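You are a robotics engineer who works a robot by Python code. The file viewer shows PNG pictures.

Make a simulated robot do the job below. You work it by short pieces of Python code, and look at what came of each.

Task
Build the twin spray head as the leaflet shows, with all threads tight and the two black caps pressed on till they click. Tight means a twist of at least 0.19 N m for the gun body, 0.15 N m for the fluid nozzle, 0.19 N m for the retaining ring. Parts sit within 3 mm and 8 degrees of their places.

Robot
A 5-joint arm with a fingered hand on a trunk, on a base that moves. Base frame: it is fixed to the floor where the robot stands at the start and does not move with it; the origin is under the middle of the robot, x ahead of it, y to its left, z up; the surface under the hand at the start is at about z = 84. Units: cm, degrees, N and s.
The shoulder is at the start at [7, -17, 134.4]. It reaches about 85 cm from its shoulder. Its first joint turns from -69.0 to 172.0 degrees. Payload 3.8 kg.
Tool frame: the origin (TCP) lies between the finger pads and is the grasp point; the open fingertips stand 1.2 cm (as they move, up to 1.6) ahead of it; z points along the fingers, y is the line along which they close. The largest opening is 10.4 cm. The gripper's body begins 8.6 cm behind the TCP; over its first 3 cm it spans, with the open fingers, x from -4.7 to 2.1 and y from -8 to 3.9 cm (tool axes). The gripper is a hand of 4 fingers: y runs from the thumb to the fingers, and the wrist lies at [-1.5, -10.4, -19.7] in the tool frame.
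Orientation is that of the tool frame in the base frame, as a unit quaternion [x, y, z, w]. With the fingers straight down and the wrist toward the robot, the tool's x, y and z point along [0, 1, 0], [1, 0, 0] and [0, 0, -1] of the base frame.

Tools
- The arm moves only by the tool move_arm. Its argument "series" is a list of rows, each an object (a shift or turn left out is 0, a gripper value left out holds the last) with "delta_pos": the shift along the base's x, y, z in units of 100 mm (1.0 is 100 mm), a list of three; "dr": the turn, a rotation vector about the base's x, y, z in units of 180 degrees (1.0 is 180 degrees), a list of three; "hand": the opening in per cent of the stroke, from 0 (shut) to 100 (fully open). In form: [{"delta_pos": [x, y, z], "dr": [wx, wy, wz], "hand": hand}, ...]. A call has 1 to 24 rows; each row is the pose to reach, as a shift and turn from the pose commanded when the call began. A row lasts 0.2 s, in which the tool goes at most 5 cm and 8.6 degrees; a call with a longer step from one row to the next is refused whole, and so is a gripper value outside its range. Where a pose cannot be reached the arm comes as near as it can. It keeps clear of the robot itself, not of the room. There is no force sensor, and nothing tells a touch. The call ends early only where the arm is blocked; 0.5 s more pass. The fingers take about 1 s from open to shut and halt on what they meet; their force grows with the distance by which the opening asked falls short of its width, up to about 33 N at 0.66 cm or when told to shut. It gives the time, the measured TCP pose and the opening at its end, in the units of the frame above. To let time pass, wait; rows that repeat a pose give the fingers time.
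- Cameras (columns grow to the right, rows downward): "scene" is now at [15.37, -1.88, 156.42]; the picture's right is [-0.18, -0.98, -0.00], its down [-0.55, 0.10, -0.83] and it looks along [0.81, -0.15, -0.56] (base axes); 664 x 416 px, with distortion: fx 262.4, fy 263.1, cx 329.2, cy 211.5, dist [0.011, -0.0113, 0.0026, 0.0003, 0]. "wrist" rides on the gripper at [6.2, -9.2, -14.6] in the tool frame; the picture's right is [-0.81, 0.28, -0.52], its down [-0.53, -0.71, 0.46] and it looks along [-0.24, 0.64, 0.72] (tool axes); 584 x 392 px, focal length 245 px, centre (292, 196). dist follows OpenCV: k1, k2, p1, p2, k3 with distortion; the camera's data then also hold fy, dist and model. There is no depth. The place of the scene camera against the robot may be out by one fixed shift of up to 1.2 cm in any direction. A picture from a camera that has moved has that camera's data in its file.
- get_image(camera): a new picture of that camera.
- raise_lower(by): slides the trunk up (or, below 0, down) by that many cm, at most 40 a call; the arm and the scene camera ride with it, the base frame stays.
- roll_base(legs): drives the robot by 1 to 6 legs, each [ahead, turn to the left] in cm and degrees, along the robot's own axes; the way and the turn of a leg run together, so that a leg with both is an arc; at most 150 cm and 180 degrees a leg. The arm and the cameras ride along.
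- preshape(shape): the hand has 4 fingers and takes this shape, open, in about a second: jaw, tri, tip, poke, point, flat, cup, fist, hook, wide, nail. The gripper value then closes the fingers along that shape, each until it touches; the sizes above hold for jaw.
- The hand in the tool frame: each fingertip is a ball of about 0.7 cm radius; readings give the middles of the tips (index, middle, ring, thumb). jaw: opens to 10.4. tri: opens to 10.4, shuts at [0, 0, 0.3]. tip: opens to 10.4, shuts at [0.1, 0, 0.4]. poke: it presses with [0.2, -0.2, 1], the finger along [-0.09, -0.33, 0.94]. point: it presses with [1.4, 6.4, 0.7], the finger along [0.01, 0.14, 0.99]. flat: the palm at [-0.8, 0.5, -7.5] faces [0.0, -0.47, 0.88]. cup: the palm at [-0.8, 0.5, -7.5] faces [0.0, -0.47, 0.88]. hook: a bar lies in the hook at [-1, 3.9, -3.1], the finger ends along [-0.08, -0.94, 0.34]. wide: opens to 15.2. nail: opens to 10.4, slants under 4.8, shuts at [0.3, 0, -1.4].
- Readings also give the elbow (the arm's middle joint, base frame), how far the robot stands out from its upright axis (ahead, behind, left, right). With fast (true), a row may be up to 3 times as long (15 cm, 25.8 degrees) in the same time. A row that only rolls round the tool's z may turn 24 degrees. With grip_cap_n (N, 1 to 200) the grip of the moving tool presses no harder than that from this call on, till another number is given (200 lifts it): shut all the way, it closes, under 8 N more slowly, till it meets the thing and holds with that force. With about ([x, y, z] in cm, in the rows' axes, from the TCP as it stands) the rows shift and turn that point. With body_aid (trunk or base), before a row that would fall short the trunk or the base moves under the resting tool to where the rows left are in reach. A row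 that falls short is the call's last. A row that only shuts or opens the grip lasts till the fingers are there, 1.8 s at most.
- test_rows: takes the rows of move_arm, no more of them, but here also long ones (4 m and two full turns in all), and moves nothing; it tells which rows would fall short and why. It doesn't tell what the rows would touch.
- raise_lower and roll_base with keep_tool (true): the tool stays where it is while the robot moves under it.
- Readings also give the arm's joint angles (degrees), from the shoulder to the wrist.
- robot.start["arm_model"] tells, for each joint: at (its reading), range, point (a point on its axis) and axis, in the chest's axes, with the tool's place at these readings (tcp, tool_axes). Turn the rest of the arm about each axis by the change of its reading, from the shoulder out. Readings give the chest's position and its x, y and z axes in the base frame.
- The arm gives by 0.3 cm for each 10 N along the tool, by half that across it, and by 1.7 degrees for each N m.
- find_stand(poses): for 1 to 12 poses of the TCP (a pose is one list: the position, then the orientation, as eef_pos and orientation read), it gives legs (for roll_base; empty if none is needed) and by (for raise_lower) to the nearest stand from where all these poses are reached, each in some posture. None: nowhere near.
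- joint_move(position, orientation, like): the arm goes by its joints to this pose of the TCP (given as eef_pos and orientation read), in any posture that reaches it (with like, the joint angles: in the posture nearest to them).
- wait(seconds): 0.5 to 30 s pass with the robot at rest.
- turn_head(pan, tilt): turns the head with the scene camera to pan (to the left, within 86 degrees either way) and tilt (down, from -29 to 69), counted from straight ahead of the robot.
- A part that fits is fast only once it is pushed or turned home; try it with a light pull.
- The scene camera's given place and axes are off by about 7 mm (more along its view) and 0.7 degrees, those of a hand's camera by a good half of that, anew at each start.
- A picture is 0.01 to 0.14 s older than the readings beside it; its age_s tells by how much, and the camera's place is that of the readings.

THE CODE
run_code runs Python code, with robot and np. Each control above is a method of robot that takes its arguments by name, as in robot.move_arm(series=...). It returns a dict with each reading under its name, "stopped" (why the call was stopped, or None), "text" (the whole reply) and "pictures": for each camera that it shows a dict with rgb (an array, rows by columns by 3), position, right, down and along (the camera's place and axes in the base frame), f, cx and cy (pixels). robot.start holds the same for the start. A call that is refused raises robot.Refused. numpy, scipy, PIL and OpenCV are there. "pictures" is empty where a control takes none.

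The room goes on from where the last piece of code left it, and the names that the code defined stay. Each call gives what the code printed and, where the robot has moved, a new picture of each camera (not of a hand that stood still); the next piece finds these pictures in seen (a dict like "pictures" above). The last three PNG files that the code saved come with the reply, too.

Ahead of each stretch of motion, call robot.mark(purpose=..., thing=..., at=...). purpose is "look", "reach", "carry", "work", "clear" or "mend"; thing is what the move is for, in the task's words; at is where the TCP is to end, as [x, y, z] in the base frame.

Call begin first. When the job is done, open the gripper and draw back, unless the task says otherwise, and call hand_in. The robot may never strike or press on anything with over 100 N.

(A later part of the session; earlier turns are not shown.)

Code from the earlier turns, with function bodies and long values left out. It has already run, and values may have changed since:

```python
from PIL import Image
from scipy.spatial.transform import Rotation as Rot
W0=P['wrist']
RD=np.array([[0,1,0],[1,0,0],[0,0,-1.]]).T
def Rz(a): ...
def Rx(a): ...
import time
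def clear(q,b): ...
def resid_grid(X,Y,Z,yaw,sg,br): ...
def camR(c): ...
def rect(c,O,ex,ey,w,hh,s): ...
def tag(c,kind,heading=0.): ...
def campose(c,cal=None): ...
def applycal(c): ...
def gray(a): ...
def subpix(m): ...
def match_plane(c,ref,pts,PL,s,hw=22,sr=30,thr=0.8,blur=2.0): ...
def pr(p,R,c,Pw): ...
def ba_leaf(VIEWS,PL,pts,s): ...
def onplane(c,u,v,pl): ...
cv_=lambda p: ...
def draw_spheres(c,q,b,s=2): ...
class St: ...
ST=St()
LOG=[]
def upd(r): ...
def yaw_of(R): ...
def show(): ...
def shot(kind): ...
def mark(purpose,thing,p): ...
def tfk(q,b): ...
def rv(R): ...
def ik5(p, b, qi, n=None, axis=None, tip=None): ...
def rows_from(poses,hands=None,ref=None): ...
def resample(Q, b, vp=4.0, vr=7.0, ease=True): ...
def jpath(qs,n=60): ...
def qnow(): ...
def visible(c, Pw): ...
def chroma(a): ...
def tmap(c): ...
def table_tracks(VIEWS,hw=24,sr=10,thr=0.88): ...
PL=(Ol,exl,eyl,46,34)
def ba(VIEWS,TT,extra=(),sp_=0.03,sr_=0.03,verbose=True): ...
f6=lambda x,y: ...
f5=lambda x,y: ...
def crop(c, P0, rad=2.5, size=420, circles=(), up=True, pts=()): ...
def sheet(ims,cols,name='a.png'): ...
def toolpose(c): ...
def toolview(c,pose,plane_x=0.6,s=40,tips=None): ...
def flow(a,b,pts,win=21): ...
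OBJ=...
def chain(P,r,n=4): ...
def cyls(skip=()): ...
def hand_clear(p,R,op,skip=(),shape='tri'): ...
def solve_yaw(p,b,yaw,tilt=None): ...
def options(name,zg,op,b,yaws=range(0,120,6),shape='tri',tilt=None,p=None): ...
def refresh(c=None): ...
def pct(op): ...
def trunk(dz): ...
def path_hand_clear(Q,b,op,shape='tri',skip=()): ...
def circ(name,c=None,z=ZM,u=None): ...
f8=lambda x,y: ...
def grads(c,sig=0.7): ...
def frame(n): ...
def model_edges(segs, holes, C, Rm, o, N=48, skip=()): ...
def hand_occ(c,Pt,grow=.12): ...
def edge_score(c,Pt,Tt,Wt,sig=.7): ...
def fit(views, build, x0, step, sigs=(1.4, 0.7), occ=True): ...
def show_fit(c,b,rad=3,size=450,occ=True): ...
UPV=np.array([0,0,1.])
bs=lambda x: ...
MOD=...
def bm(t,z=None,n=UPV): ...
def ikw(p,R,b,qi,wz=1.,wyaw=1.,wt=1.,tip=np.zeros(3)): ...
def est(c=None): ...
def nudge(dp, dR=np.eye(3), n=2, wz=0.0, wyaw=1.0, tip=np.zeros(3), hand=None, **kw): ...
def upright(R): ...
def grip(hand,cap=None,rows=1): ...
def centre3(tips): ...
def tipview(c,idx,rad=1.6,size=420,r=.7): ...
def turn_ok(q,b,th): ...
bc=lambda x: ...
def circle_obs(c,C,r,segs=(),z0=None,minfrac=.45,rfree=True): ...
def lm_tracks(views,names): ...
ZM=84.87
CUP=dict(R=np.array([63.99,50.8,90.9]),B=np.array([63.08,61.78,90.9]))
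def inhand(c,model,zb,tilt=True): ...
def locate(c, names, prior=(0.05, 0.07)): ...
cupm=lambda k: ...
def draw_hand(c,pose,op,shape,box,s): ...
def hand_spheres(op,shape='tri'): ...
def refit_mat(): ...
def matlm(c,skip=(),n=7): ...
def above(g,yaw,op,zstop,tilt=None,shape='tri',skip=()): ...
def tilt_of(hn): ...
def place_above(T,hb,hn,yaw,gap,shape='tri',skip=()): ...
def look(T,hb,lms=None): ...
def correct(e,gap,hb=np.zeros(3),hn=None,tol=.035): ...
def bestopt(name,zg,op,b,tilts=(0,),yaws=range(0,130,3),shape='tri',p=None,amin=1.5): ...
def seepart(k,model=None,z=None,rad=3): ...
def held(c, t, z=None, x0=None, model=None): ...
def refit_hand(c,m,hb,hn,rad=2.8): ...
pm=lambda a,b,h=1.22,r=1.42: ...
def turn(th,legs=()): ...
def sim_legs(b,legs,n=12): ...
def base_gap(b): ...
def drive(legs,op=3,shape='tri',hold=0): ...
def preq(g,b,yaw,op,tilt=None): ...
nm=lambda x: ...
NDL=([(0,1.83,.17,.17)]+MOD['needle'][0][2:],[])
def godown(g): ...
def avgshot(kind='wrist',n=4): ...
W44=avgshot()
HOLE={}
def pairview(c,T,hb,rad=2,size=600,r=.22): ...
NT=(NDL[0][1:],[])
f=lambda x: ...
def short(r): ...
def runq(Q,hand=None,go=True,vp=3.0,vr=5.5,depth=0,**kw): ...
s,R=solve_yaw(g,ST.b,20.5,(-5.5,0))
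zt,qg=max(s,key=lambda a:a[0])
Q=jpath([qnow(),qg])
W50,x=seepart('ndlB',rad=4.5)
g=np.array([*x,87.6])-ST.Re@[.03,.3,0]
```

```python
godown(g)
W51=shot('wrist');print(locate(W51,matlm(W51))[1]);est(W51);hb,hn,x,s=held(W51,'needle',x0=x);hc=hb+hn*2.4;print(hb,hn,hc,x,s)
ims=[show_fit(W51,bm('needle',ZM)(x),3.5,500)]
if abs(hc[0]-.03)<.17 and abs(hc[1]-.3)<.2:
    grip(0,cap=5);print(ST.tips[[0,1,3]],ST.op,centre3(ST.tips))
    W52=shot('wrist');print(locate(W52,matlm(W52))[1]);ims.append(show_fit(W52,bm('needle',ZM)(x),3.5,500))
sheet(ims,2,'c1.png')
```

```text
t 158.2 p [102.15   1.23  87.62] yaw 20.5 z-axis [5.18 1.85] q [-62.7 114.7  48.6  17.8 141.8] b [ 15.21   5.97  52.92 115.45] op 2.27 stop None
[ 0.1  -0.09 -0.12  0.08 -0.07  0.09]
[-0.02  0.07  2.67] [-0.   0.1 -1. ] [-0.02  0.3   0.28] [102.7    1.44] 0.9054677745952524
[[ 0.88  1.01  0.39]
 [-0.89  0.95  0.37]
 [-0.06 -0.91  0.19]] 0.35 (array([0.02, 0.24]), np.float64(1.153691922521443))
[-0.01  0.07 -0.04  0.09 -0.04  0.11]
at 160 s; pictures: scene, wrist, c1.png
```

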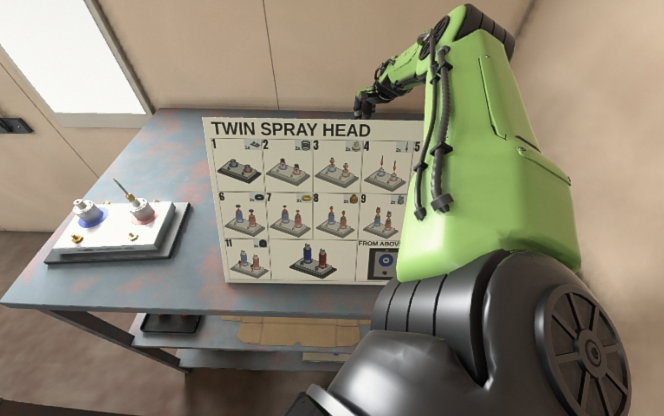

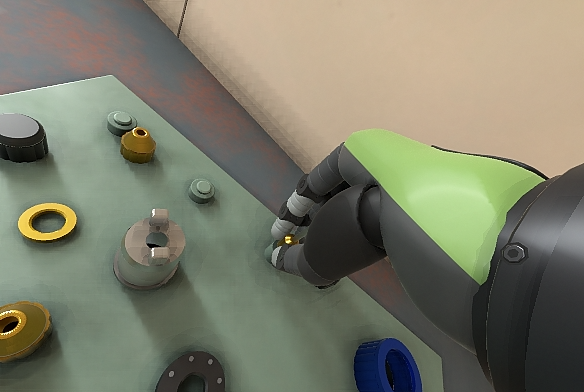

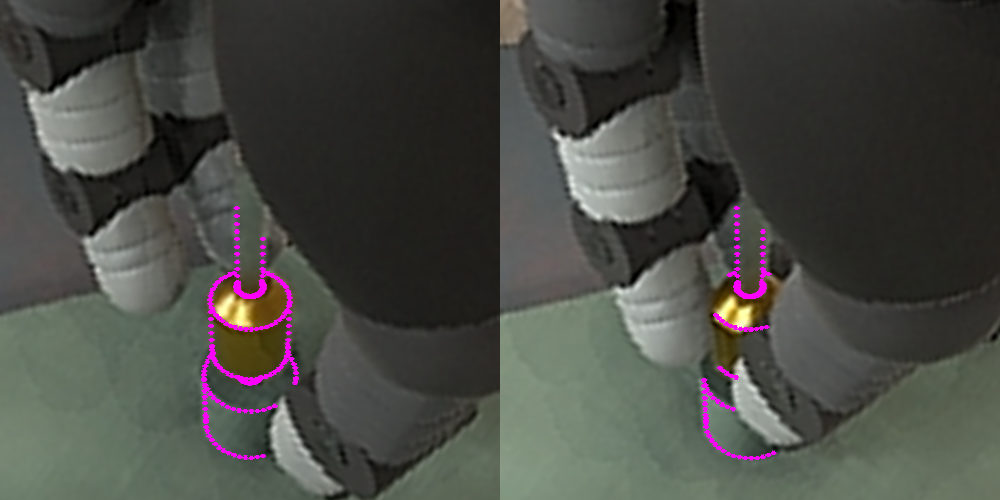

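```python
mark('carry','needle',HOLE['B']+[0,0,1.5])
trunk(144-ST.b[3]);print(ST.tips[[0,1,3]]);OBJ['ndlB']=('holder',*OBJ['ndlB'][1:3])
W53=avgshot();xx,ims=refit_hand(W53,NDL,hb,hn,2.6);p,R=toolpose(W53)
ims=[ims[0],crop(W53,p+R@[hb[0],hb[1],1.5],2,500,pts=[p+R@hb])]
drive([[-6.2,0],[4.5,107.5-ST.b[2]]],hold=2)
def place_above(T,hb,hn,yaw,gap,shape='tri',skip=(),rad=0):
    tl=tilt_of(hn);R=Rz(yaw)@RD@Rot.from_rotvec(np.radians([*tl,0])).as_matrix();g=np.array(T)-R@hb
    s,R=solve_yaw(g,ST.b,yaw,tl);zt,qg=max(s,key=lambda a:a[0]);ca=clear(qg,(*ST.b[:3],zt-1.5)).min();print('trunk',round(zt,1),qg,'arm clear %.1f'%ca)
    assert ca>.3 and ST.b[3]-zt>gap-.01
    Q=jpath([qnow(),qg]);C,N=cyls();Bp=np.array([(lambda f:f[0]+f[1]@hb)(tfk(q,ST.b)) for q in Q])
    d=np.hypot(np.maximum(0,np.hypot(Bp[:,None,0]-C[:,0],Bp[:,None,1]-C[:,1])-C[:,4]-rad),np.maximum(0,Bp[:,None,2]-C[:,3])).min()
    assert d>min(gap,1.5)-.3 and path_hand_clear(Q,ST.b,3,shape)[0]>1.2,d
    assert runq(Q)
    trunk(g[2]+gap-ST.p[2]);show()
place_above(HOLE['B'],hb,hn,92,1.6)
W54,e=look(HOLE['B'],hb,['discB'])
sheet(ims+[pairview(W54,HOLE['B'],hb,2,500)],3,'c1.png')
```

```text
[[ 0.88  1.01  0.39]
 [-0.89  0.95  0.37]
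 [-0.06 -0.91  0.19]]
in hand: was [-0.02  0.07 -0.    0.1 ] free [-0.03  0.33  0.08  0.1 ] 1.24 no tilt [0.12 0.28] 0.97
drive: arm 21.2 base 1.1 hand 19.8 [ 12.3    5.26 107.5  143.88]
   landed [ 12.41   5.19 107.93 143.94] None
trunk 135.2 [-48.62  89.87  69.5    9.82 101.75] arm clear 9.4
t 170.6 p [62.99 61.54 96.76] yaw 92.2 z-axis [-0.42  5.18] q [-48.9  90.3  69.3  10.4 102.3] b [ 12.33   5.34 107.91 136.66] op 0.16 stop None
['discB'] [ 0.08  0.06  0.04  0.05 -0.05  0.  ] res 0.08 err [-0.15  0.14  1.62]
at 171 s; pictures: scene, wrist, c1.png
```

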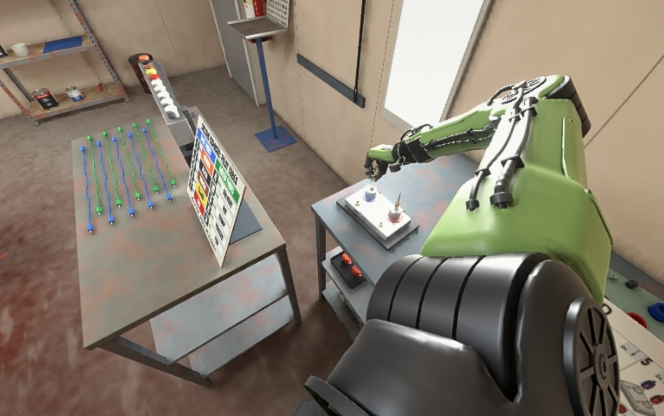

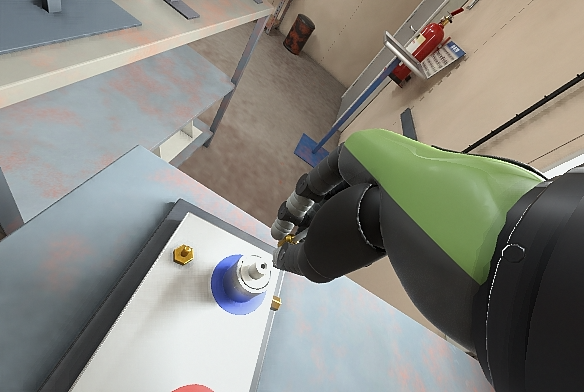

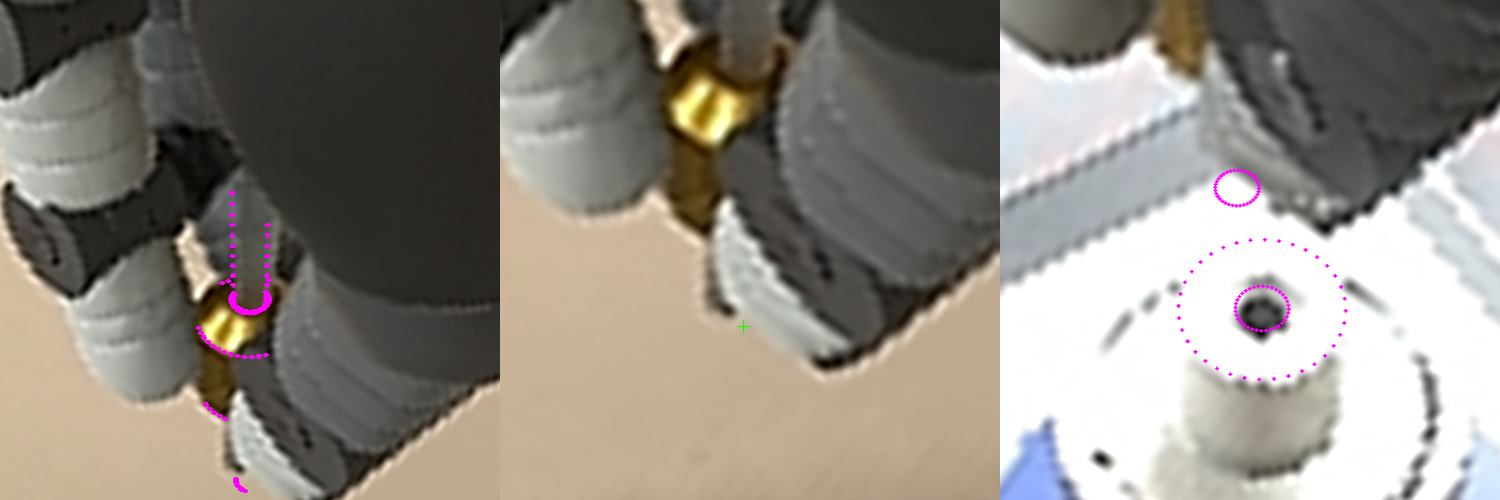

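```python
hb=np.array([-.01,.32,2.65]);hn=np.array([0,0,-1.])
W54b=avgshot(n=6);W54b['dp']=W54['dp'];applycal(W54b);print(ST.tips[[0,1,3]])
ims=[]
for c in (W53,W54b,W44):
    p,R=toolpose(c);h_=hb if c is not W44 else np.array([.07,.39,2.63])
    cs=[(p+R@(h_+hn*z),r,R@hn) for z,r in ((0,.17),(1.83,.58),(2.97,.58),(3.24,.18),(4.3,.18))]
    a=crop(c,p+R@(h_+hn*2.1),2,600,cs)
    ims.append(a)
sheet(ims,3,'c1.png')
a=crop(W54b,toolpose(W54b)[0]+toolpose(W54b)[1]@hb,1,500,[(toolpose(W54b)[0]+toolpose(W54b)[1]@hb,.17)]);Image.fromarray((255*(a/255.)**6).astype(np.uint8)).save('c2.png')
```

```text
[[ 0.9   0.86  0.35]
 [-0.88  0.92  0.29]
 [ 0.04 -0.92  0.43]]
at 171 s; pictures: c1.png, c2.png
```

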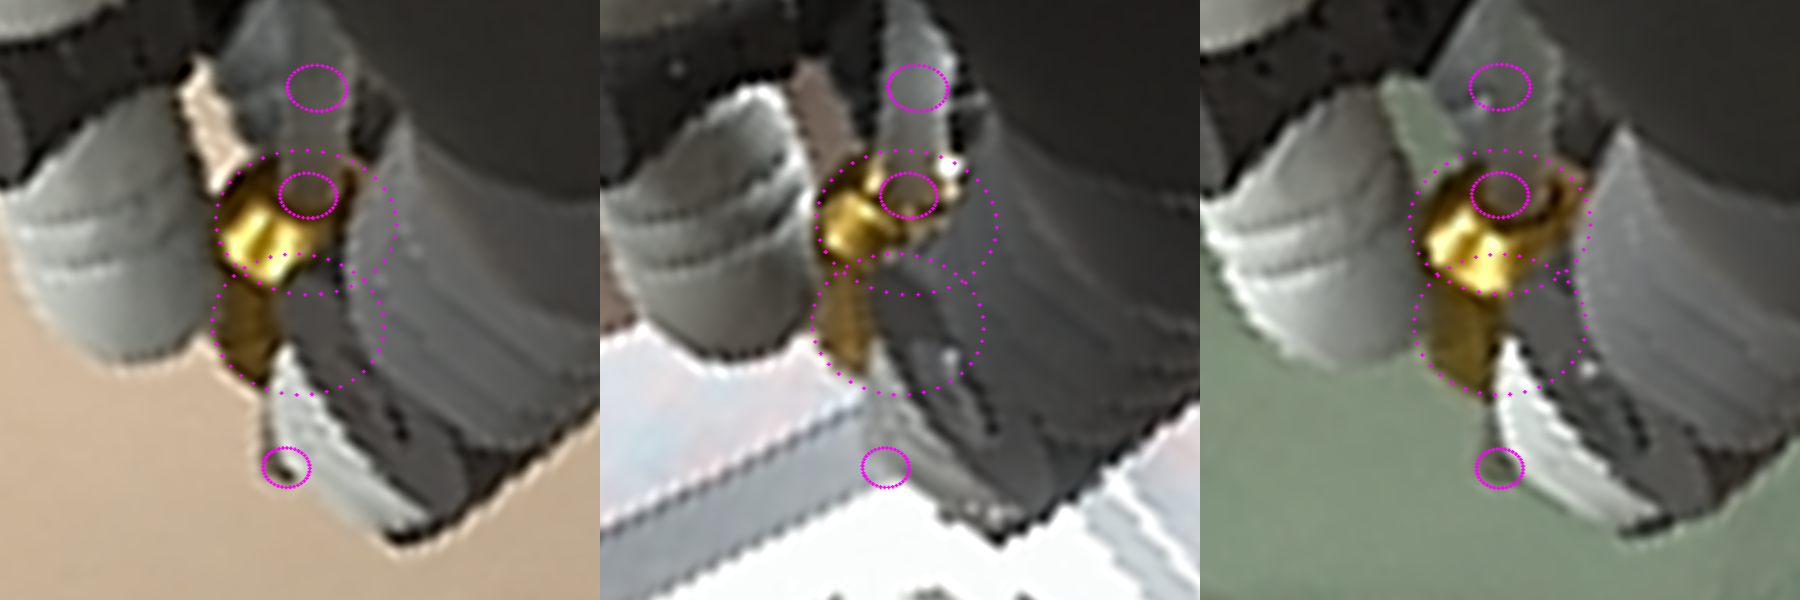

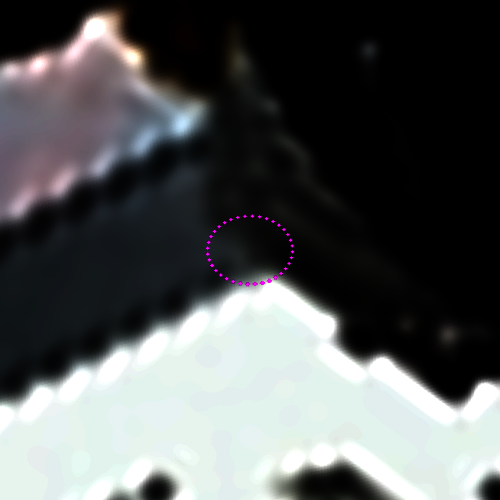

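```python
hb=np.array([-.04,.37,2.65])
def predict(dp,dR,tip):
    q0_=qnow();p0_,R0_=tfk(q0_,ST.b);q=ikw(p0_+R0_@tip+dp,dR@R0_,ST.b,q0_,0,1,tip=tip);p,R=tfk(q,ST.b);return (p+R@tip-p0_-R0_@tip)[2]
def correct(e,gap,hb=np.zeros(3),hn=None,tol=.035,floor=.08):
    dz=0;dR=np.eye(3);ang=0
    if hn is not None:
        a=np.cross(ST.Re@hn/np.linalg.norm(hn),UPV);ang=np.degrees(np.linalg.norm(a))
        if ang>.6: dR=Rot.from_rotvec(a).as_matrix()
    if np.hypot(*e[:2])>tol or ang>.6:
        dp=np.array([-e[0],-e[1],0]);pz=predict(dp,dR,hb)
        if e[2]+pz<floor and e[2]>0:
            if ang<=.6 and np.hypot(*e[:2])<.3: d,_=nudge(dp,dR,n=1,tip=hb,wz=1,wyaw=.1);dz=d[2]
            else: trunk(-pz);dz=-pz;d,_=nudge(dp,dR,n=2,tip=hb);dz+=d[2]
        else: d,_=nudge(dp,dR,n=1 if np.hypot(*e[:2])<.5 and ang<2 else 3,tip=hb);dz=d[2]
    if abs(gap-e[2]-dz)>.04: trunk(gap-e[2]-dz)
e=ST.pe+ST.Re@hb-HOLE['B'];print(e);correct(e,.35,hb,hn);show()
W55,e=look(HOLE['B'],hb,['discB'])
c=avgshot();c['dp']=W55['dp'];applycal(c)
sheet([pairview(c,HOLE['B'],hb,1.6),crop(c,HOLE['B'],1.6,600)],2,'c1.png')
```

```text
[-0.14  0.44  1.66]
t 172.5 p [62.94 61.28 95.44] yaw 92.3 z-axis [0.29 0.3 ] q [-54.8  96.   68.2  12.1 108.5] b [ 12.29   5.28 107.91 135.16] op 0.41 stop None
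['discB'] [ 0.   -0.02 -0.   -0.01 -0.   -0.01] res 0.02 err [-0.07 -0.16  0.48]
at 172 s; pictures: scene, wrist, c1.png
```

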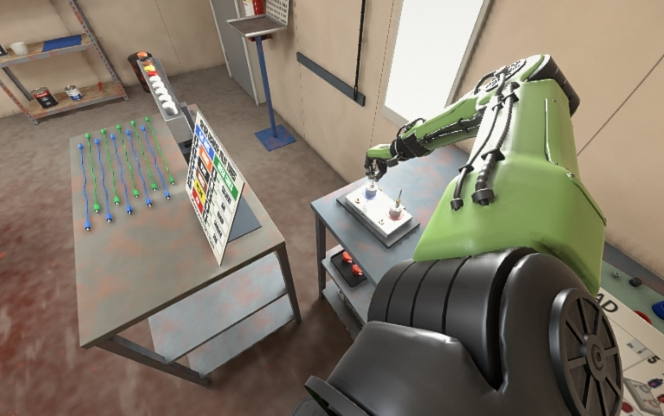

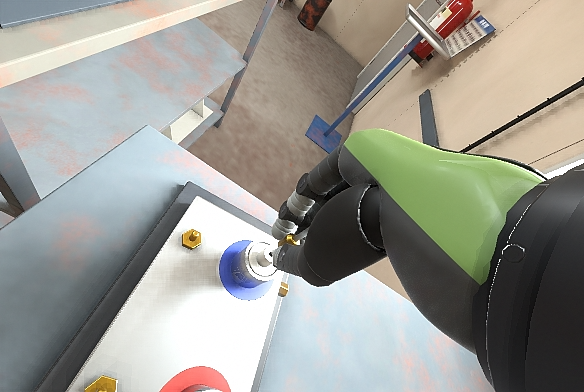

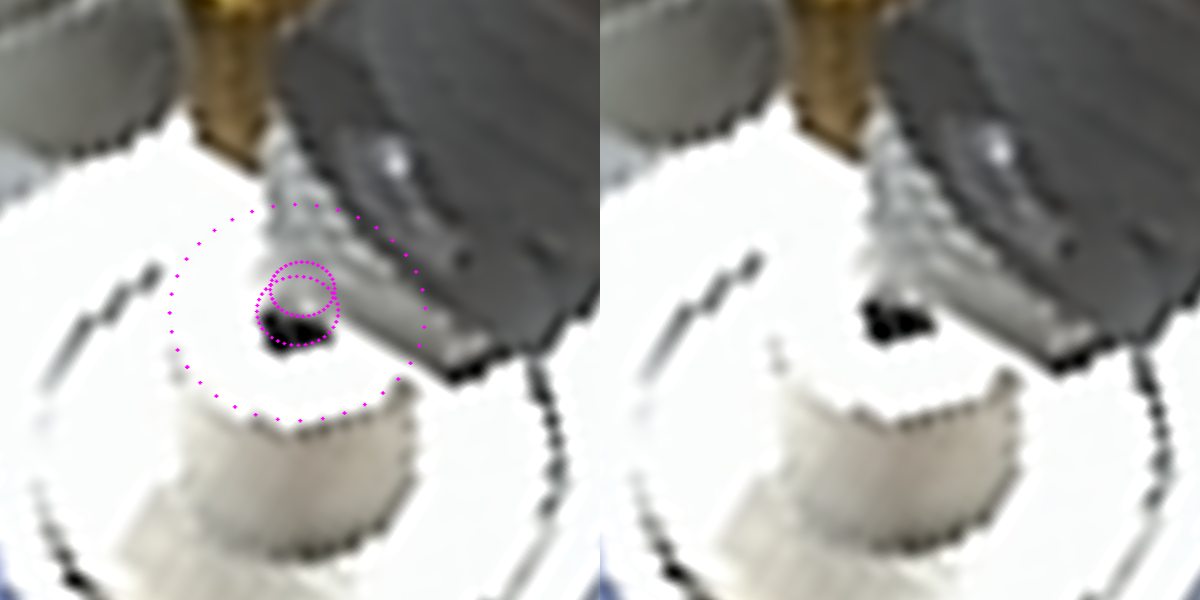

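```python
correct(np.array([-.05,-.125,.41]),.12,hb);show()
W56,e=look(HOLE['B'],hb,['discB'])
c=avgshot();c['dp']=W56['dp'];applycal(c)
sheet([pairview(c,HOLE['B'],hb,1.6),crop(c,HOLE['B'],1.6,600)],2,'c1.png')
```

```text
t 174.0 p [62.97 61.42 95.14] yaw 92.3 z-axis [0.29 0.3 ] q [-54.8  96.2  67.8  12.5 108.7] b [ 12.32   5.2  107.91 134.87] op 0.38 stop None
['discB'] [ 0.15 -0.03  0.01 -0.02 -0.05 -0.02] res 0.08 err [0.11 0.05 0.03]
at 174 s; pictures: scene, wrist, c1.png
```

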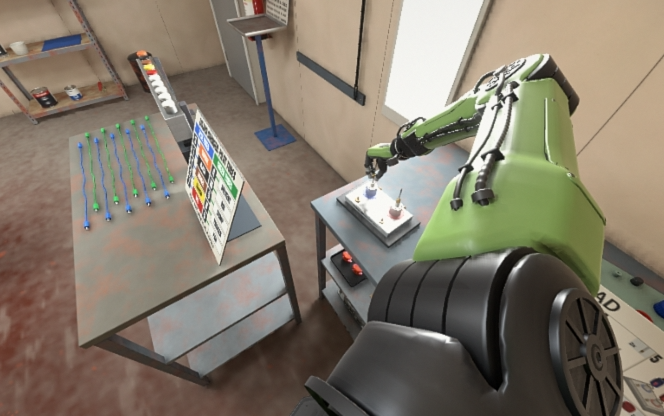

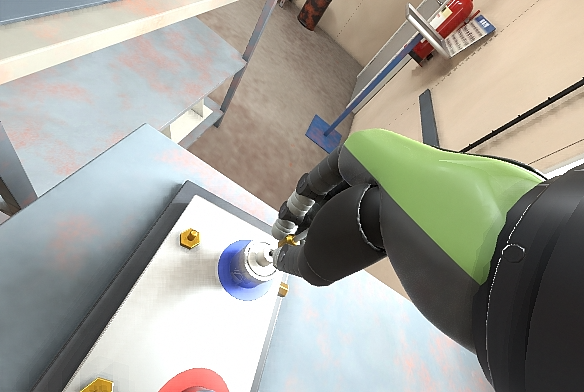

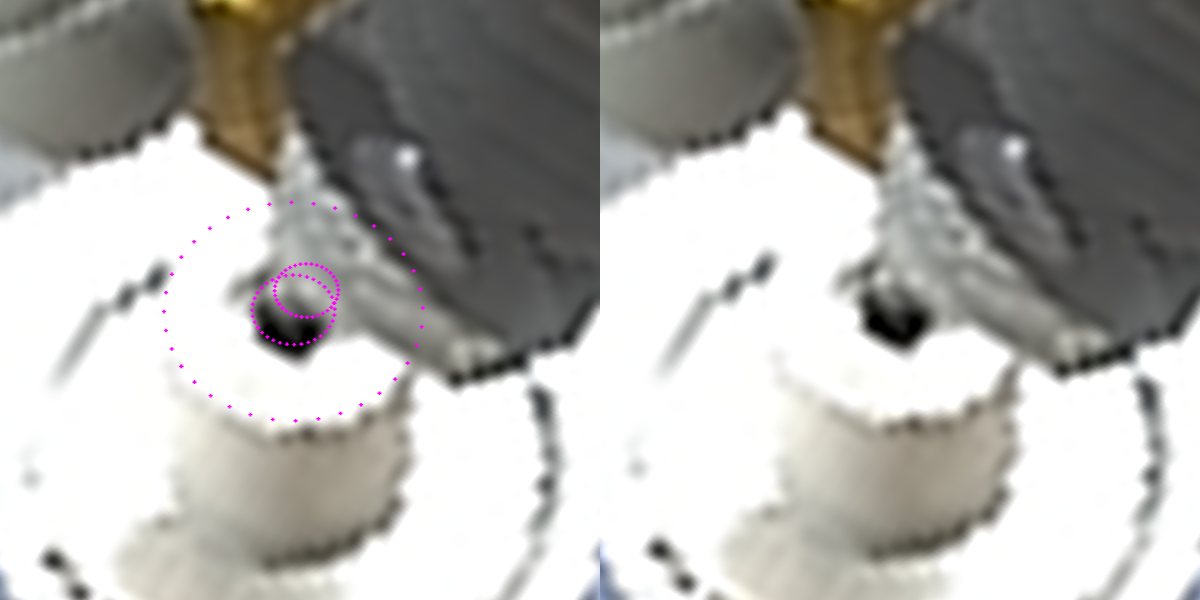

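```python
correct(np.array([.07,.01,.08]),-1.28,hb,floor=-1)
W57,e=look(HOLE['B'],hb,['discB']);print(ST.tips[[0,1,3]]);p,R=toolpose(W57)
sheet([crop(W57,p+R@(hb+hn*2.1),2.3,600,[(p+R@(hb+hn*z),r,R@hn) for z,r in ((1.83,.58),(2.97,.58),(3.24,.18),(4.3,.18))])],1,'c1.png')
```

```text
['discB'] [ 0.06 -0.02  0.01 -0.01 -0.04 -0.02] res 0.06 err [-0.04  0.   -1.2 ]
[[ 0.9   0.86  0.35]
 [-0.83  0.91  0.42]
 [ 0.05 -0.9   0.28]]
at 176 s; pictures: scene, wrist, c1.png
```

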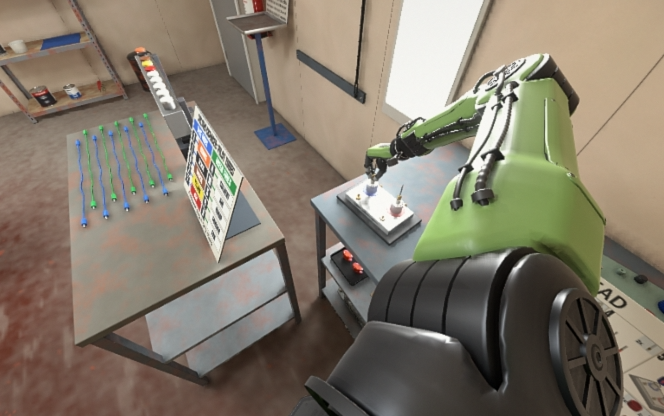

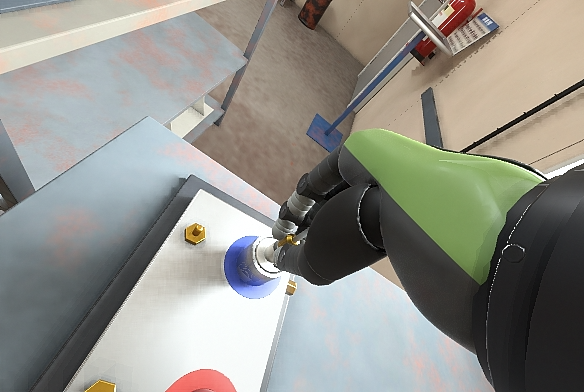

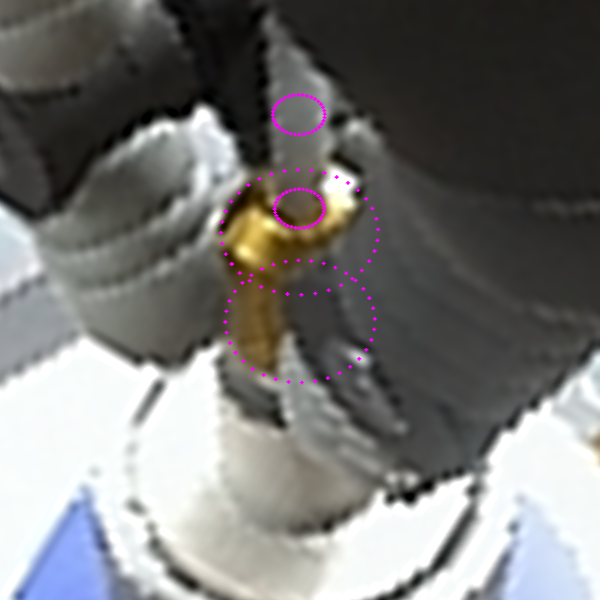

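```python
mark('clear','needle',ST.p+[0,0,12])
grip(pct(2.4));W58=shot('wrist');locate(W58,['discB'])
trunk(147-ST.b[3]);show()
W59=avgshot();print(locate(W59,['discB','discR'])[:2])
OBJ['cupB']=('cupN',*CUP['B'][:2],87.52)
f=lambda x:(*NT,np.array([*HOLE['B'][:2],x[0]])+[x[1],x[2],0],np.array([x[3],x[4],1]))
x,s=fit([W58,W59],f,[90.85,0,0,0,0],[.05,.03,.03,.01,.01]);print(x.round(3),s)
sheet([show_fit(c,f(x),3.6,500) for c in (W58,W59)]+[crop(W59,HOLE['R']+[0,0,2],4,500)],3,'c1.png')
# the leaflet's last two pictures, as large as the views allow
Oa=PL[0]+PL[1]*30.5+PL[2]*24.5;Ob=PL[0]+PL[1]*13.5+PL[2]*21.5
Image.fromarray(np.hstack([rect(W0,Oa,PL[1],PL[2],11,6,110),rect(W0,Ob+PL[1]*1.5,PL[1],PL[2],8,6,110)])).save('c2.png')
```

```text
t 179.0 p [ 63.    61.42 107.12] yaw 92.3 z-axis [0.15 0.38] q [-54.8  96.2  67.9  12.4 108.7] b [ 12.44   5.36 107.91 146.94] op 2.38 stop None
(['discB', 'discR'], array([ 0.05, -0.04,  0.01, -0.05, -0.06, -0.  ]))
[90.85  0.01  0.06 -0.01 -0.03] 1.4442337791012072
at 179 s; pictures: scene, wrist, c1.png
```

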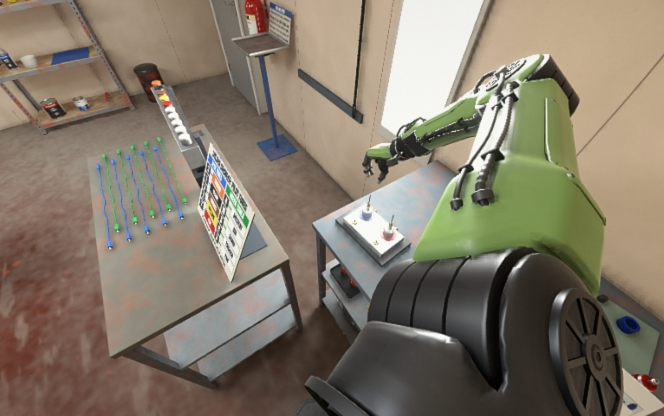

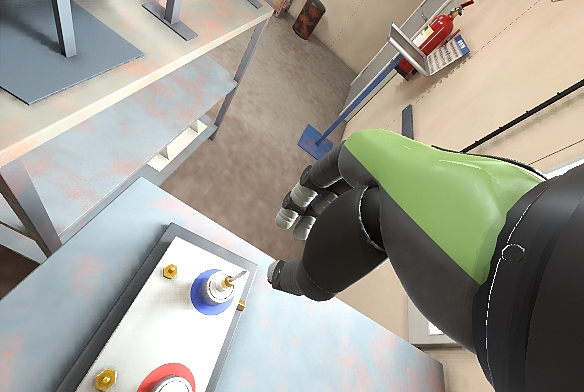

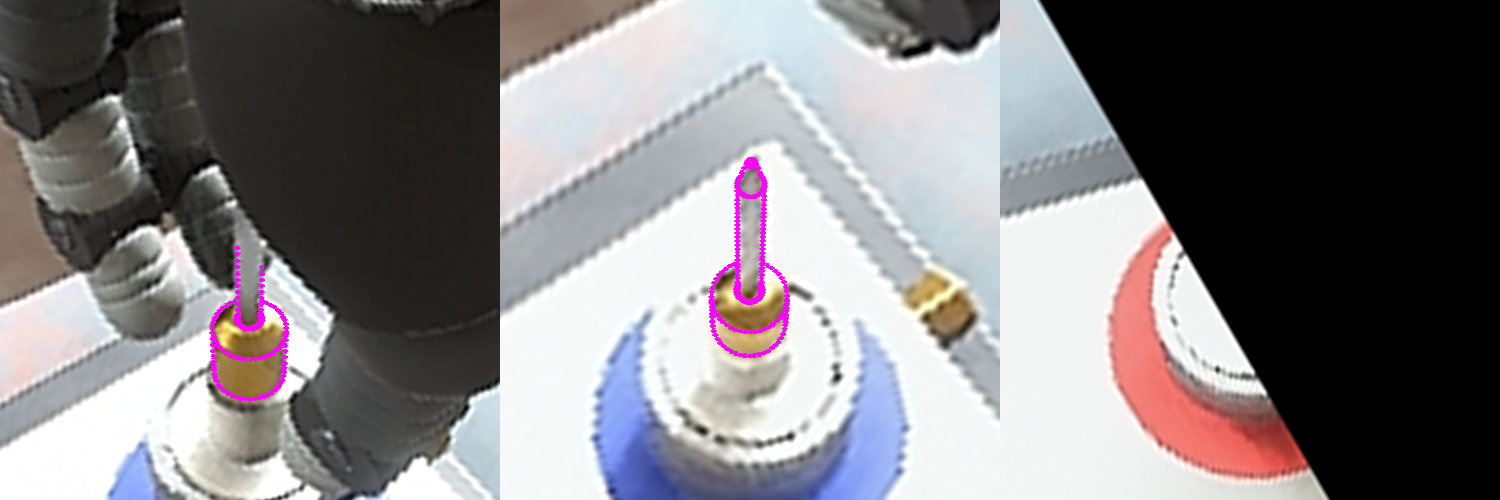

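View /workdir/runs/start0/c2.png

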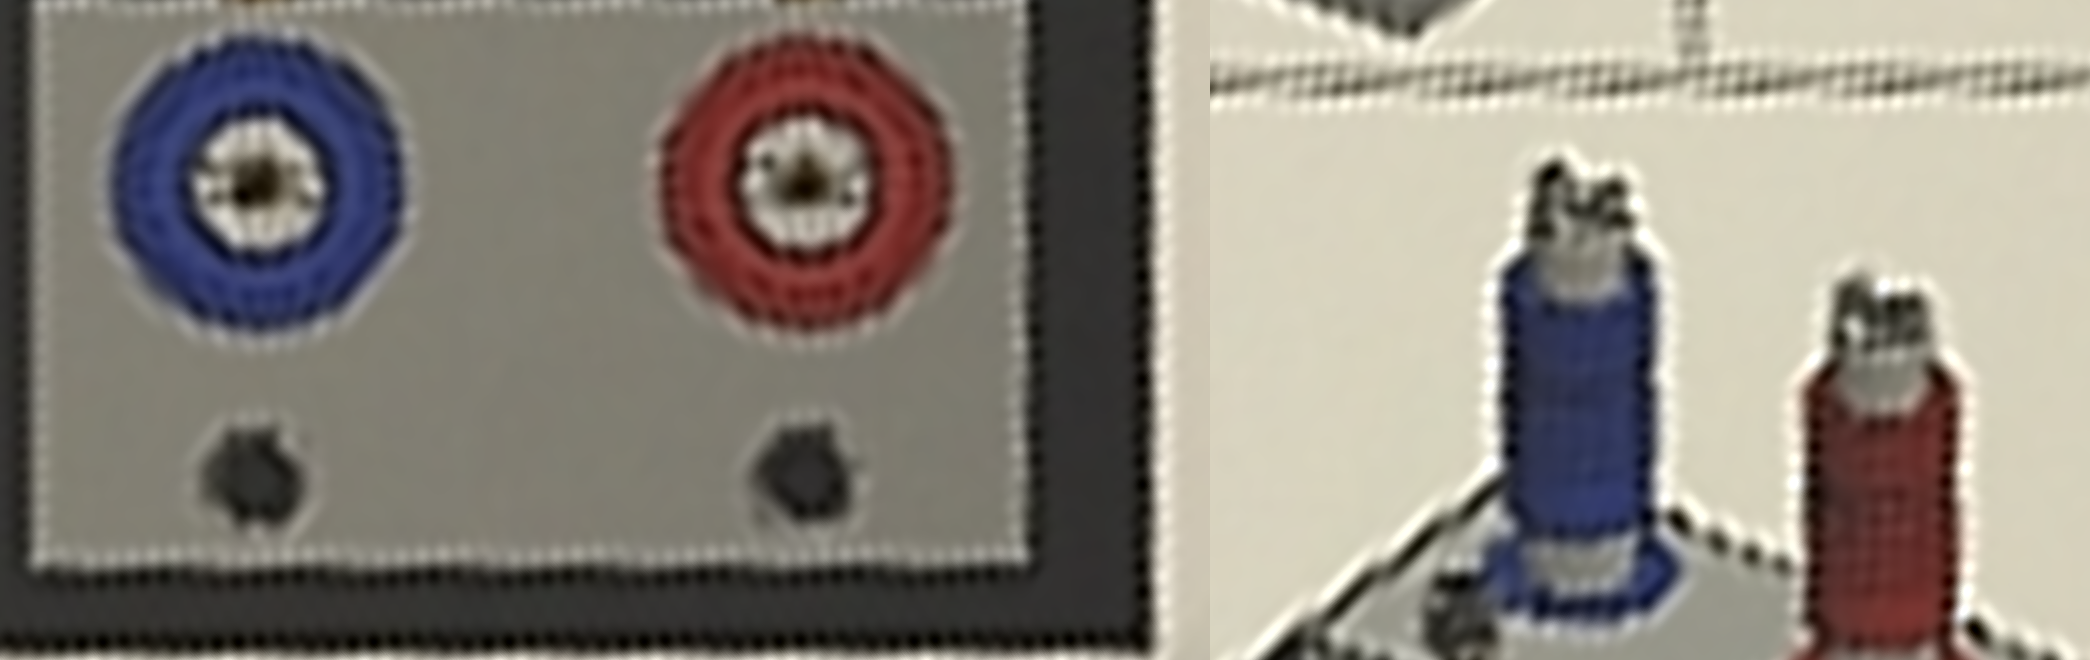

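```python
def zcurve(p,b,yaws):
    # trunk height at which the upright tool reaches p, for each yaw (elbow-up posture)
    Rb=Rz(b[2]);pl=Rb.T@(np.array(p)-[b[0],b[1],0]);zs=np.arange(148.4,110,-.2);out=[]
    for a in yaws:
        r,ok,q1,q2,q4,q6=resid_grid(np.full(len(zs),pl[0]),np.full(len(zs),pl[1]),pl[2]-zs,a-b[2],1,1)
        i=np.where((r[:-1]*r[1:]<0)&ok[:-1]&ok[1:]&(q1[1:]<10))[0]
        out.append(zs[i[0]]-.2*r[i[0]]/(r[i[0]]-r[i[0]+1]) if len(i) else np.nan)
    return np.array(out)
YW=np.arange(30,175,3.)
def twist_range(p,b,tol=.35):
    z=zcurve(p,b,YW);best=(0,0,0,0)
    for i in range(len(z)):
        for j in range(i+1,len(z)):
            s=z[i:j+1]
            if np.isnan(s).any() or s.max()-s.min()>2*tol: break
            if YW[j]-YW[i]>best[0]: best=(YW[j]-YW[i],YW[i],YW[j],(s.max()+s.min())/2)
    return best
t=time.time()
for k in 'RB':
    for bv in (5,12,18,24,30,34):
        row=[]
        for th in range(50,111,6):
            b=(13,bv,th)
            if base_gap(np.array(b+(0,)))<.5: row.append('       .       ');continue
            r=twist_range([*CUP[k][:2],93.5],b);row.append('%2d(%3d-%3d)%4d'%r if r[0] else '       .       ')
        print(k,bv,'|'.join(row))
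print(list(range(50,111,6)),time.time()-t)
```

```text
R 5        .       |       .       |       .       |       .       |       .       |       .       | 3( 69- 72) 131| 6( 69- 75) 133|18( 66- 84) 136|33( 60- 93) 139|24( 66- 90) 143
R 12        .       |       .       |       .       |       .       | 3( 72- 75) 126| 6( 72- 78) 130|18( 69- 87) 134|42( 57- 99) 137|30( 66- 96) 141|21( 66- 87) 145| 3( 96- 99) 147
R 18        .       |       .       |       .       | 3( 66- 69) 127|12( 72- 84) 130|33( 60- 93) 134|39( 63-102) 138|30( 66- 96) 142|24( 60- 84) 147| 3(102-105) 147| 3(117-120) 147
R 24        .       |       .       | 6( 69- 75) 125|24( 66- 90) 130|51( 51-102) 134|36( 66-102) 138|30( 63- 93) 142| 6( 72- 78) 148| 3(102-105) 148| 3(117-120) 147| 3(126-129) 147
R 30  3( 63- 66) 120| 9( 63- 72) 125|42( 54- 96) 130|42( 63-105) 134|36( 63- 99) 139|33( 54- 87) 143| 6( 81- 87) 147| 3(102-105) 148| 3(117-120) 147| 3(126-129) 147|       .       
R 34  9( 63- 72) 124|39( 51- 90) 129|39( 63-102) 133|39( 63-102) 137|36( 54- 90) 142| 6( 66- 72) 147| 3( 96- 99) 147| 3(111-114) 148|       .       |       .       |       .       
B 5        .       |       .       |       .       |       .       |       .       |       .       |       .       |       .       | 3( 78- 81) 129| 3( 75- 78) 132| 6( 72- 78) 135
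B 12        .       |       .       |       .       |       .       |       .       |       .       | 3( 84- 87) 125| 3( 69- 72) 132| 6( 69- 75) 134|18( 66- 84) 137|30( 63- 93) 140
B 18        .       |       .       |       .       |       .       |       .       | 3( 75- 78) 127| 6( 78- 84) 130|12( 69- 81) 134|33( 63- 96) 137|30( 66- 96) 141|21( 69- 90) 145
B 24        .       |       .       |       .       |       .       | 3( 69- 72) 128| 9( 75- 84) 130|27( 66- 93) 134|45( 57-102) 138|30( 66- 96) 142|24( 63- 87) 146| 3(102-105) 148
B 30        .       |       .       |       .       | 6( 75- 81) 126|18( 69- 87) 130|45( 57-102) 134|36( 66-102) 138|27( 66- 93) 143| 6( 78- 84) 147| 3(105-108) 148| 3(120-123) 147
B 34        .       |       .       | 6( 75- 81) 124|18( 66- 84) 129|51( 54-105) 133|36( 69-105) 137|30( 66- 96) 142|21( 54- 75) 147| 3(102-105) 147| 3(117-120) 147| 3(126-129) 148
[50, 56, 62, 68, 74, 80, 86, 92, 98, 104, 110] 0.9960885047912598
at 179 s; pictures: none, as the robot has not moved
```

```python
def quick(name,zg,op,b,tl=0,shape='tri'):
    p=np.array([*OBJ[name][1:3],zg]);G=[]
    for a in range(0,130,5):
        s,R=solve_yaw(p,b,a,(-tl,0))
        if not s: continue
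        z,q=max(s,key=lambda a:a[0]);ca=clear(q,(*b[:3],z)).min()
        if q[0]>-64.5 and q[1]<144 and q[2]>15 and ca>1.2: G.append((min(hand_clear(p,R,op,[name],shape)[0],1.)+.05*min(ca,4),a,hand_clear(p,R,op,[name],shape)[0],ca))
    return '%3d h%.1f a%.1f'%max(G)[1:] if G else '      .      '
for name,zg,op in (('bodyR',89,5.4),('bodyB',89,5.4),('diaA',86.1,4.2),('diaB',86.1,4.2),('washA',86.1,3.2),('washB',86.1,3.2),('nozA',86.1,3),('nozB',86.1,3),('acA',87.8,3.8),('acB',87.8,3.8),('ringR',86.8,5.4),('capA',86.3,3)):
    print('%6s'%name,' | '.join(quick(name,zg,op,b) for b in ((13,24,25),(13,24,35),(13,24,45),(13,24,58),(13,12,50),(13,12,65))))
def stroke_q(C,b,yaws,hc=np.zeros(3),hn=np.array([0,0,-1.]),qi=None):
    # joints that keep the tool point hc at C and lean as little as possible, for each yaw
    tl=Rot.from_rotvec(np.radians([*tilt_of(hn),0])).as_matrix();out=[];q=qi if qi is not None else np.array([-52,105,100,0,105.])
    for a in yaws:
        Rt=Rz(a)@RD@tl;q=ikw(np.array(C),Rt,b,q,wz=1,wyaw=.3,wt=.03,tip=hc);p,R=tfk(q,b)
        out.append((q,np.degrees(np.arccos(np.clip((R@hn/np.linalg.norm(hn))[2],-1,1))),np.linalg.norm(p+R@hc-C)))
    return np.array([o[0] for o in out]),np.array([o[1] for o in out]),np.array([o[2] for o in out])
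for k,b in (('R',(13,24,74)),('B',(13,24,92)),('R',(13,12,92))):
    C=np.r_[CUP[k][:2],93.5];z0=twist_range(C,b)[3];ys=np.arange(40,140,7.)
    for dz in (0,-.4):
        Qs,tl,er=stroke_q(C,(*b,z0+dz),ys);print(k,b,round(z0+dz,1),'tilt',tl.round(1));
    print('   q1',Qs[:,0].round(),'clear',np.array([clear(q,(*b,z0)).min() for q in Qs]).round(1))
print(ys)
```

```text
bodyR       .       |       .       |       .       |       .       |  45 h5.4 a4.8 |  10 h7.0 a2.4
 bodyB  10 h1.5 a1.3 |  50 h2.4 a1.9 |  55 h2.7 a2.8 |  70 h3.3 a3.1 |  90 h3.7 a4.1 | 100 h3.8 a4.1
  diaA       .       |       .       |  95 h2.4 a2.1 | 110 h1.7 a2.9 |  95 h2.4 a3.1 | 125 h1.4 a4.1
  diaB       .       |       .       |  10 h0.0 a1.2 |       .       |  35 h0.6 a1.5 |  35 h0.6 a1.3
 washA       .       |       .       |       .       |       .       |  75 h0.3 a1.4 |       .      
 washB       .       |  20 h0.7 a1.4 |  30 h0.8 a1.4 |  30 h0.8 a2.1 |  30 h0.8 a3.8 |  30 h0.8 a4.4
  nozA       .       |  20 h-0.5 a1.5 |  35 h-0.1 a1.3 |  35 h-0.1 a1.4 |  55 h0.5 a1.7 |  65 h0.7 a1.4
  nozB       .       |       .       |       .       |       .       |       .       |       .      
   acA       .       |       .       |       .       |       .       |  55 h2.0 a3.0 |       .      
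   acB       .       |       .       |  20 h1.7 a1.8 |  15 h1.6 a2.9 |  25 h1.9 a4.2 |  25 h1.9 a4.7
 ringR       .       |       .       |       .       |       .       |  15 h2.9 a2.9 |  10 h2.9 a2.5
  capA       .       |       .       |  25 h1.4 a2.4 |  20 h1.4 a4.1 |  30 h1.4 a3.3 |  35 h1.5 a4.1
R (13, 24, 74) 134.4 tilt [35.8 31.5 27.1 22.6 18.  13.3  8.8  4.3  0.3  3.1  5.6  7.7  9.3 10.5 11.4]
R (13, 24, 74) 134.0 tilt [38.4 34.3 30.1 25.8 21.4 17.  12.6  8.4  4.3  0.6  2.6  5.2  7.2  8.8  9.9]
   q1 [-55. -54. -53. -53. -52. -52. -52. -52. -52. -53. -54. -56. -57. -59. -60.] clear [3.2 3.3 3.4 3.5 3.7 3.8 4.  4.3 4.7 5.2 6.2 6.2 6.1 6.2 6.4]
B (13, 24, 92) 138.4 tilt [31.  27.2 23.2 19.2 15.1 11.   7.   3.4  0.2  3.   6.4 10.1 13.8 17.7 21.3]
B (13, 24, 92) 138.0 tilt [33.8 30.2 26.5 22.6 18.8 14.9 11.   7.2  3.5  0.1  3.8  7.5 11.2 14.4 16. ]
   q1 [-61. -60. -60. -59. -58. -57. -56. -55. -54. -53. -53. -52. -53. -61. -64.] clear [14.8 14.7 14.7 14.8 14.8 14.7 14.6 14.5 14.1 13.7 13.4 13.3 13.6 17.  17.5]
R (13, 12, 92) 137.6 tilt [30.7 26.8 22.8 18.6 14.4 10.2  6.   2.1  1.3  4.6  8.  11.7 15.5 19.2 18.3]
R (13, 12, 92) 137.2 tilt [33.3 29.6 25.8 21.8 17.8 13.8  9.8  5.9  2.1  1.6  5.4  9.1 12.7 14.9 16.5]
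   q1 [-61. -60. -59. -58. -57. -56. -55. -55. -54. -53. -52. -52. -53. -62. -64.] clear [5.3 5.2 5.2 5.3 5.3 5.3 5.3 5.2 5.1 4.8 4.6 4.6 4.2 6.4 6.6]
[ 40.  47.  54.  61.  68.  75.  82.  89.  96. 103. 110. 117. 124. 131. 138.]
at 179 s; pictures: none, as the robot has not moved
```

```python
YW=np.arange(40,125,2.)
for k in 'RB':
    for bv in (5,9,12,15,18,21,24,28):
        res=[]
        for th in np.arange(56,122,1.):
            b=(13,bv,th)
            if base_gap(np.array(b+(0,)))<.5: continue
            res.append((twist_range([*CUP[k][:2],93.5],b,.225),th))
        i=max(range(len(res)),key=lambda i:res[i][0][0]);r,th=res[i]
        print(k,bv,'heading',th,'range %d (%d-%d) z %.1f'%r,'neighbours',[int(res[j][0][0]) for j in range(max(0,i-3),min(len(res),i+4))])
print(zcurve([*CUP['R'][:2],93.5],(13,12,92),YW[::2]),YW[::2])
print([r["joints allow a turn about the tool's z of"] for r in LOG if "joints allow a turn about the tool's z of" in r])
```

```text
R 5 heading 104.0 range 32 (60-92) z 140.0 neighbours [24, 28, 30, 32, 28, 24, 22]
R 9 heading 97.0 range 36 (58-94) z 138.7 neighbours [24, 28, 32, 36, 36, 30, 26]
R 12 heading 93.0 range 38 (56-94) z 138.4 neighbours [28, 34, 36, 38, 30, 28, 26]
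R 15 heading 88.0 range 40 (56-96) z 137.4 neighbours [30, 34, 38, 40, 32, 30, 28]
R 18 heading 83.0 range 44 (54-98) z 136.2 neighbours [30, 34, 40, 44, 36, 32, 30]
R 21 heading 78.0 range 44 (54-98) z 135.0 neighbours [30, 34, 40, 44, 36, 32, 30]
R 24 heading 74.0 range 48 (52-100) z 134.5 neighbours [34, 40, 44, 48, 34, 32, 32]
R 28 heading 67.0 range 46 (52-98) z 132.6 neighbours [30, 36, 42, 46, 36, 34, 32]
B 5 heading 121.0 range 20 (66-86) z 140.1 neighbours [16, 18, 18, 20]
B 9 heading 115.0 range 26 (64-90) z 140.7 neighbours [22, 22, 24, 26, 24, 20, 20]
B 12 heading 108.0 range 26 (64-90) z 139.4 neighbours [16, 20, 24, 26, 26, 26, 26]
B 15 heading 104.0 range 30 (62-92) z 139.4 neighbours [20, 24, 28, 30, 30, 28, 24]
B 18 heading 99.0 range 34 (60-94) z 138.6 neighbours [20, 24, 30, 34, 34, 34, 28]
B 21 heading 95.0 range 38 (58-96) z 138.2 neighbours [26, 30, 34, 38, 38, 30, 28]
B 24 heading 91.0 range 42 (56-98) z 137.8 neighbours [30, 36, 40, 42, 32, 28, 26]
B 28 heading 84.0 range 44 (56-100) z 136.1 neighbours [30, 36, 40, 44, 34, 32, 28]
[   nan    nan    nan    nan    nan 137.83 137.78 137.81 137.88 137.94 137.96 137.93 137.85 137.71 137.5  137.24 136.93 136.56 136.14 135.68 135.19
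 134.66] [ 40.  44.  48.  52.  56.  60.  64.  68.  72.  76.  80.  84.  88.  92.  96. 100. 104. 108. 112. 116. 120. 124.]
[[0.0, 0.0], [0.0, 0.0], [10.0, 0.0], [0.0, 0.0], [0.0, 0.0], [0.0, 0.0], [0.0, 0.0], [0.0, 0.0], [0.0, 0.0], [0.0, 0.0], [0.0, 0.0], [0.0, 0.0], [0.0, 0.0], [0.0, 0.0], [0.0, 0.0], [0.0, 0.0], [0.0, 0.0], [0.0, 0.0], [0.0, 0.0], [0.0, 0.0], [0.0, 0.0], [0.0, 0.0], [0.0, 0.0], [0.0, 0.0], [0.0, 0.0], [0.0, 0.0], [0.0, 0.0], [0.0, 0.0], [0.0, 0.0], [0.0, 0.0], [0.0, 0.0], [0.0, 0.0], [20.0, 0.0], [0.0, 0.0], [0.0, 0.0], [0.0, 0.0], [0.0, 0.0], [0.0, 0.0], [0.0, 0.0], [0.0, 0.0], [0.0, 0.0], [0.0, 0.0]]
at 179 s; pictures: none, as the robot has not moved
```

```python
g=np.array([*OBJ['bodyR'][1:3],88.95]);mark('reach','red gun body',g)
print([ (th,quick('bodyR',88.95,5.6,(*ST.b[:2],th))) for th in (50,55,60,65)])
drive([[0,58-ST.b[2]]])
g=g-Rz(30)@RD@[0,.1,0]
Rg=above(g,30,5.6,96,skip=['bodyR'])
W60,x=seepart('bodyR',rad=5)
```

```text
[(50, ' 70 h4.0 a5.1'), (55, ' 65 h4.2 a5.1'), (60, ' 60 h4.5 a4.3'), (65, ' 50 h5.1 a4.1')]
drive: arm 9.3 base 1.6 hand 7.8 [ 12.44   5.36  58.   146.94]
   landed [ 12.4    5.32  57.78 146.94] None
trunk 134.0 [-52.06  75.77  46.53  26.66  97.98] arm clear 7.4 hand (np.float64(6.28298987148573), 'ringR')
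t 185.8 p [ 85.61 -17.91  96.07] yaw 29.9 z-axis [0.25 0.03] q [-51.8  75.6  46.5  26.5  97.8] b [ 12.23   5.12  57.81 141.41] op 5.57 stop None
12 [ 0.13 -0.01 -0.06 -0.07 -0.01  0.03] tcp [ 85.63 -17.98  96.12] bodyR [ 85.71 -17.9 ] map [ 85.74 -17.9 ] score 1.41
at 186 s; pictures: scene, wrist, c1.png
```

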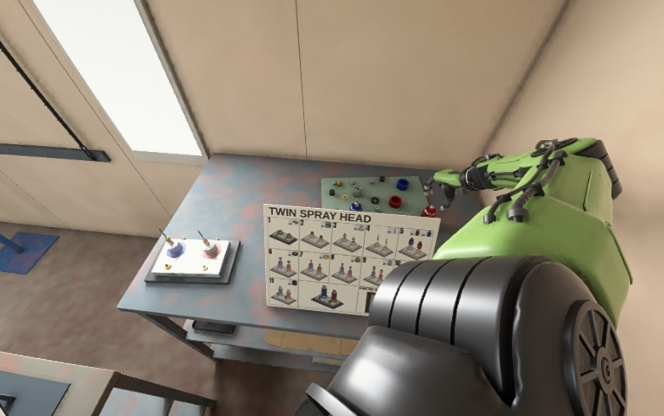

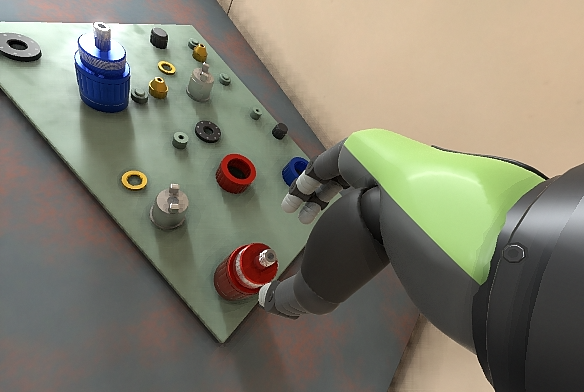

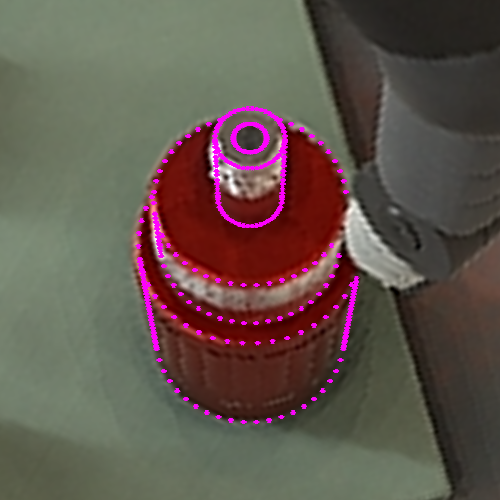

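```python
trunk(88.95-ST.pe[2]);show()
grip(0,cap=10);print(ST.tips[[0,1,3]],ST.op,centre3(ST.tips))
W61=shot('wrist');print(locate(W61,matlm(W61,['bodyR']))[1]);est(W61)
hb,hn,x,s=held(W61,'body',x0=x);print(ST.pe,hb,hn,x,s)
mark('carry','red gun body',CUP['R']+[0,0,2.6]);OBJ.pop('bodyR')
trunk(148.3-ST.b[3]);W62=shot('wrist');show();print(ST.tips[[0,1,3]])
xx,ims=refit_hand(W61,MOD['body'],hb,hn,4.6);xx,i2=refit_hand(W62,MOD['body'],hb,hn,4.6);sheet([ims[0]]+i2,3,'c1.png')
```

```text
t 187.2 p [ 85.55 -17.94  88.85] yaw 29.9 z-axis [0.18 0.18] q [-51.8  75.6  46.5  26.6  97.8] b [ 12.37   5.24  57.81 133.97] op 5.57 stop None
[[ 0.87  2.52  0.39]
 [-0.87  2.44  0.4 ]
 [-0.01 -2.76  0.36]] 3.76 (array([ 0.12, -0.07]), np.float64(2.69514349699376))
[ 0.03  0.02 -0.02 -0.03 -0.03  0.08]
[ 85.62 -17.99  88.81] [-0.02  0.08  3.94] [ 0.  0. -1.] [ 85.71 -17.95] 1.3078207977740544
t 191.6 p [ 85.58 -18.   103.13] yaw 29.9 z-axis [0.18 0.18] q [-51.7  75.5  46.6  26.5  97.7] b [ 12.43   5.19  57.81 148.47] op 3.67 stop None
[[ 0.87  2.52  0.39]
 [-0.87  2.44  0.4 ]
 [-0.01 -2.76  0.36]]
in hand: was [-0.02  0.07  0.    0.01] free [ 0.04  0.08 -0.01 -0.  ] 1.34 no tilt [-0.02  0.07] 1.31
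in hand: was [-0.02  0.07  0.    0.01] free [ 0.02  0.09 -0.   -0.01] 1.48 no tilt [-0.    0.04] 1.45
at 192 s; pictures: scene, wrist, c1.png
```

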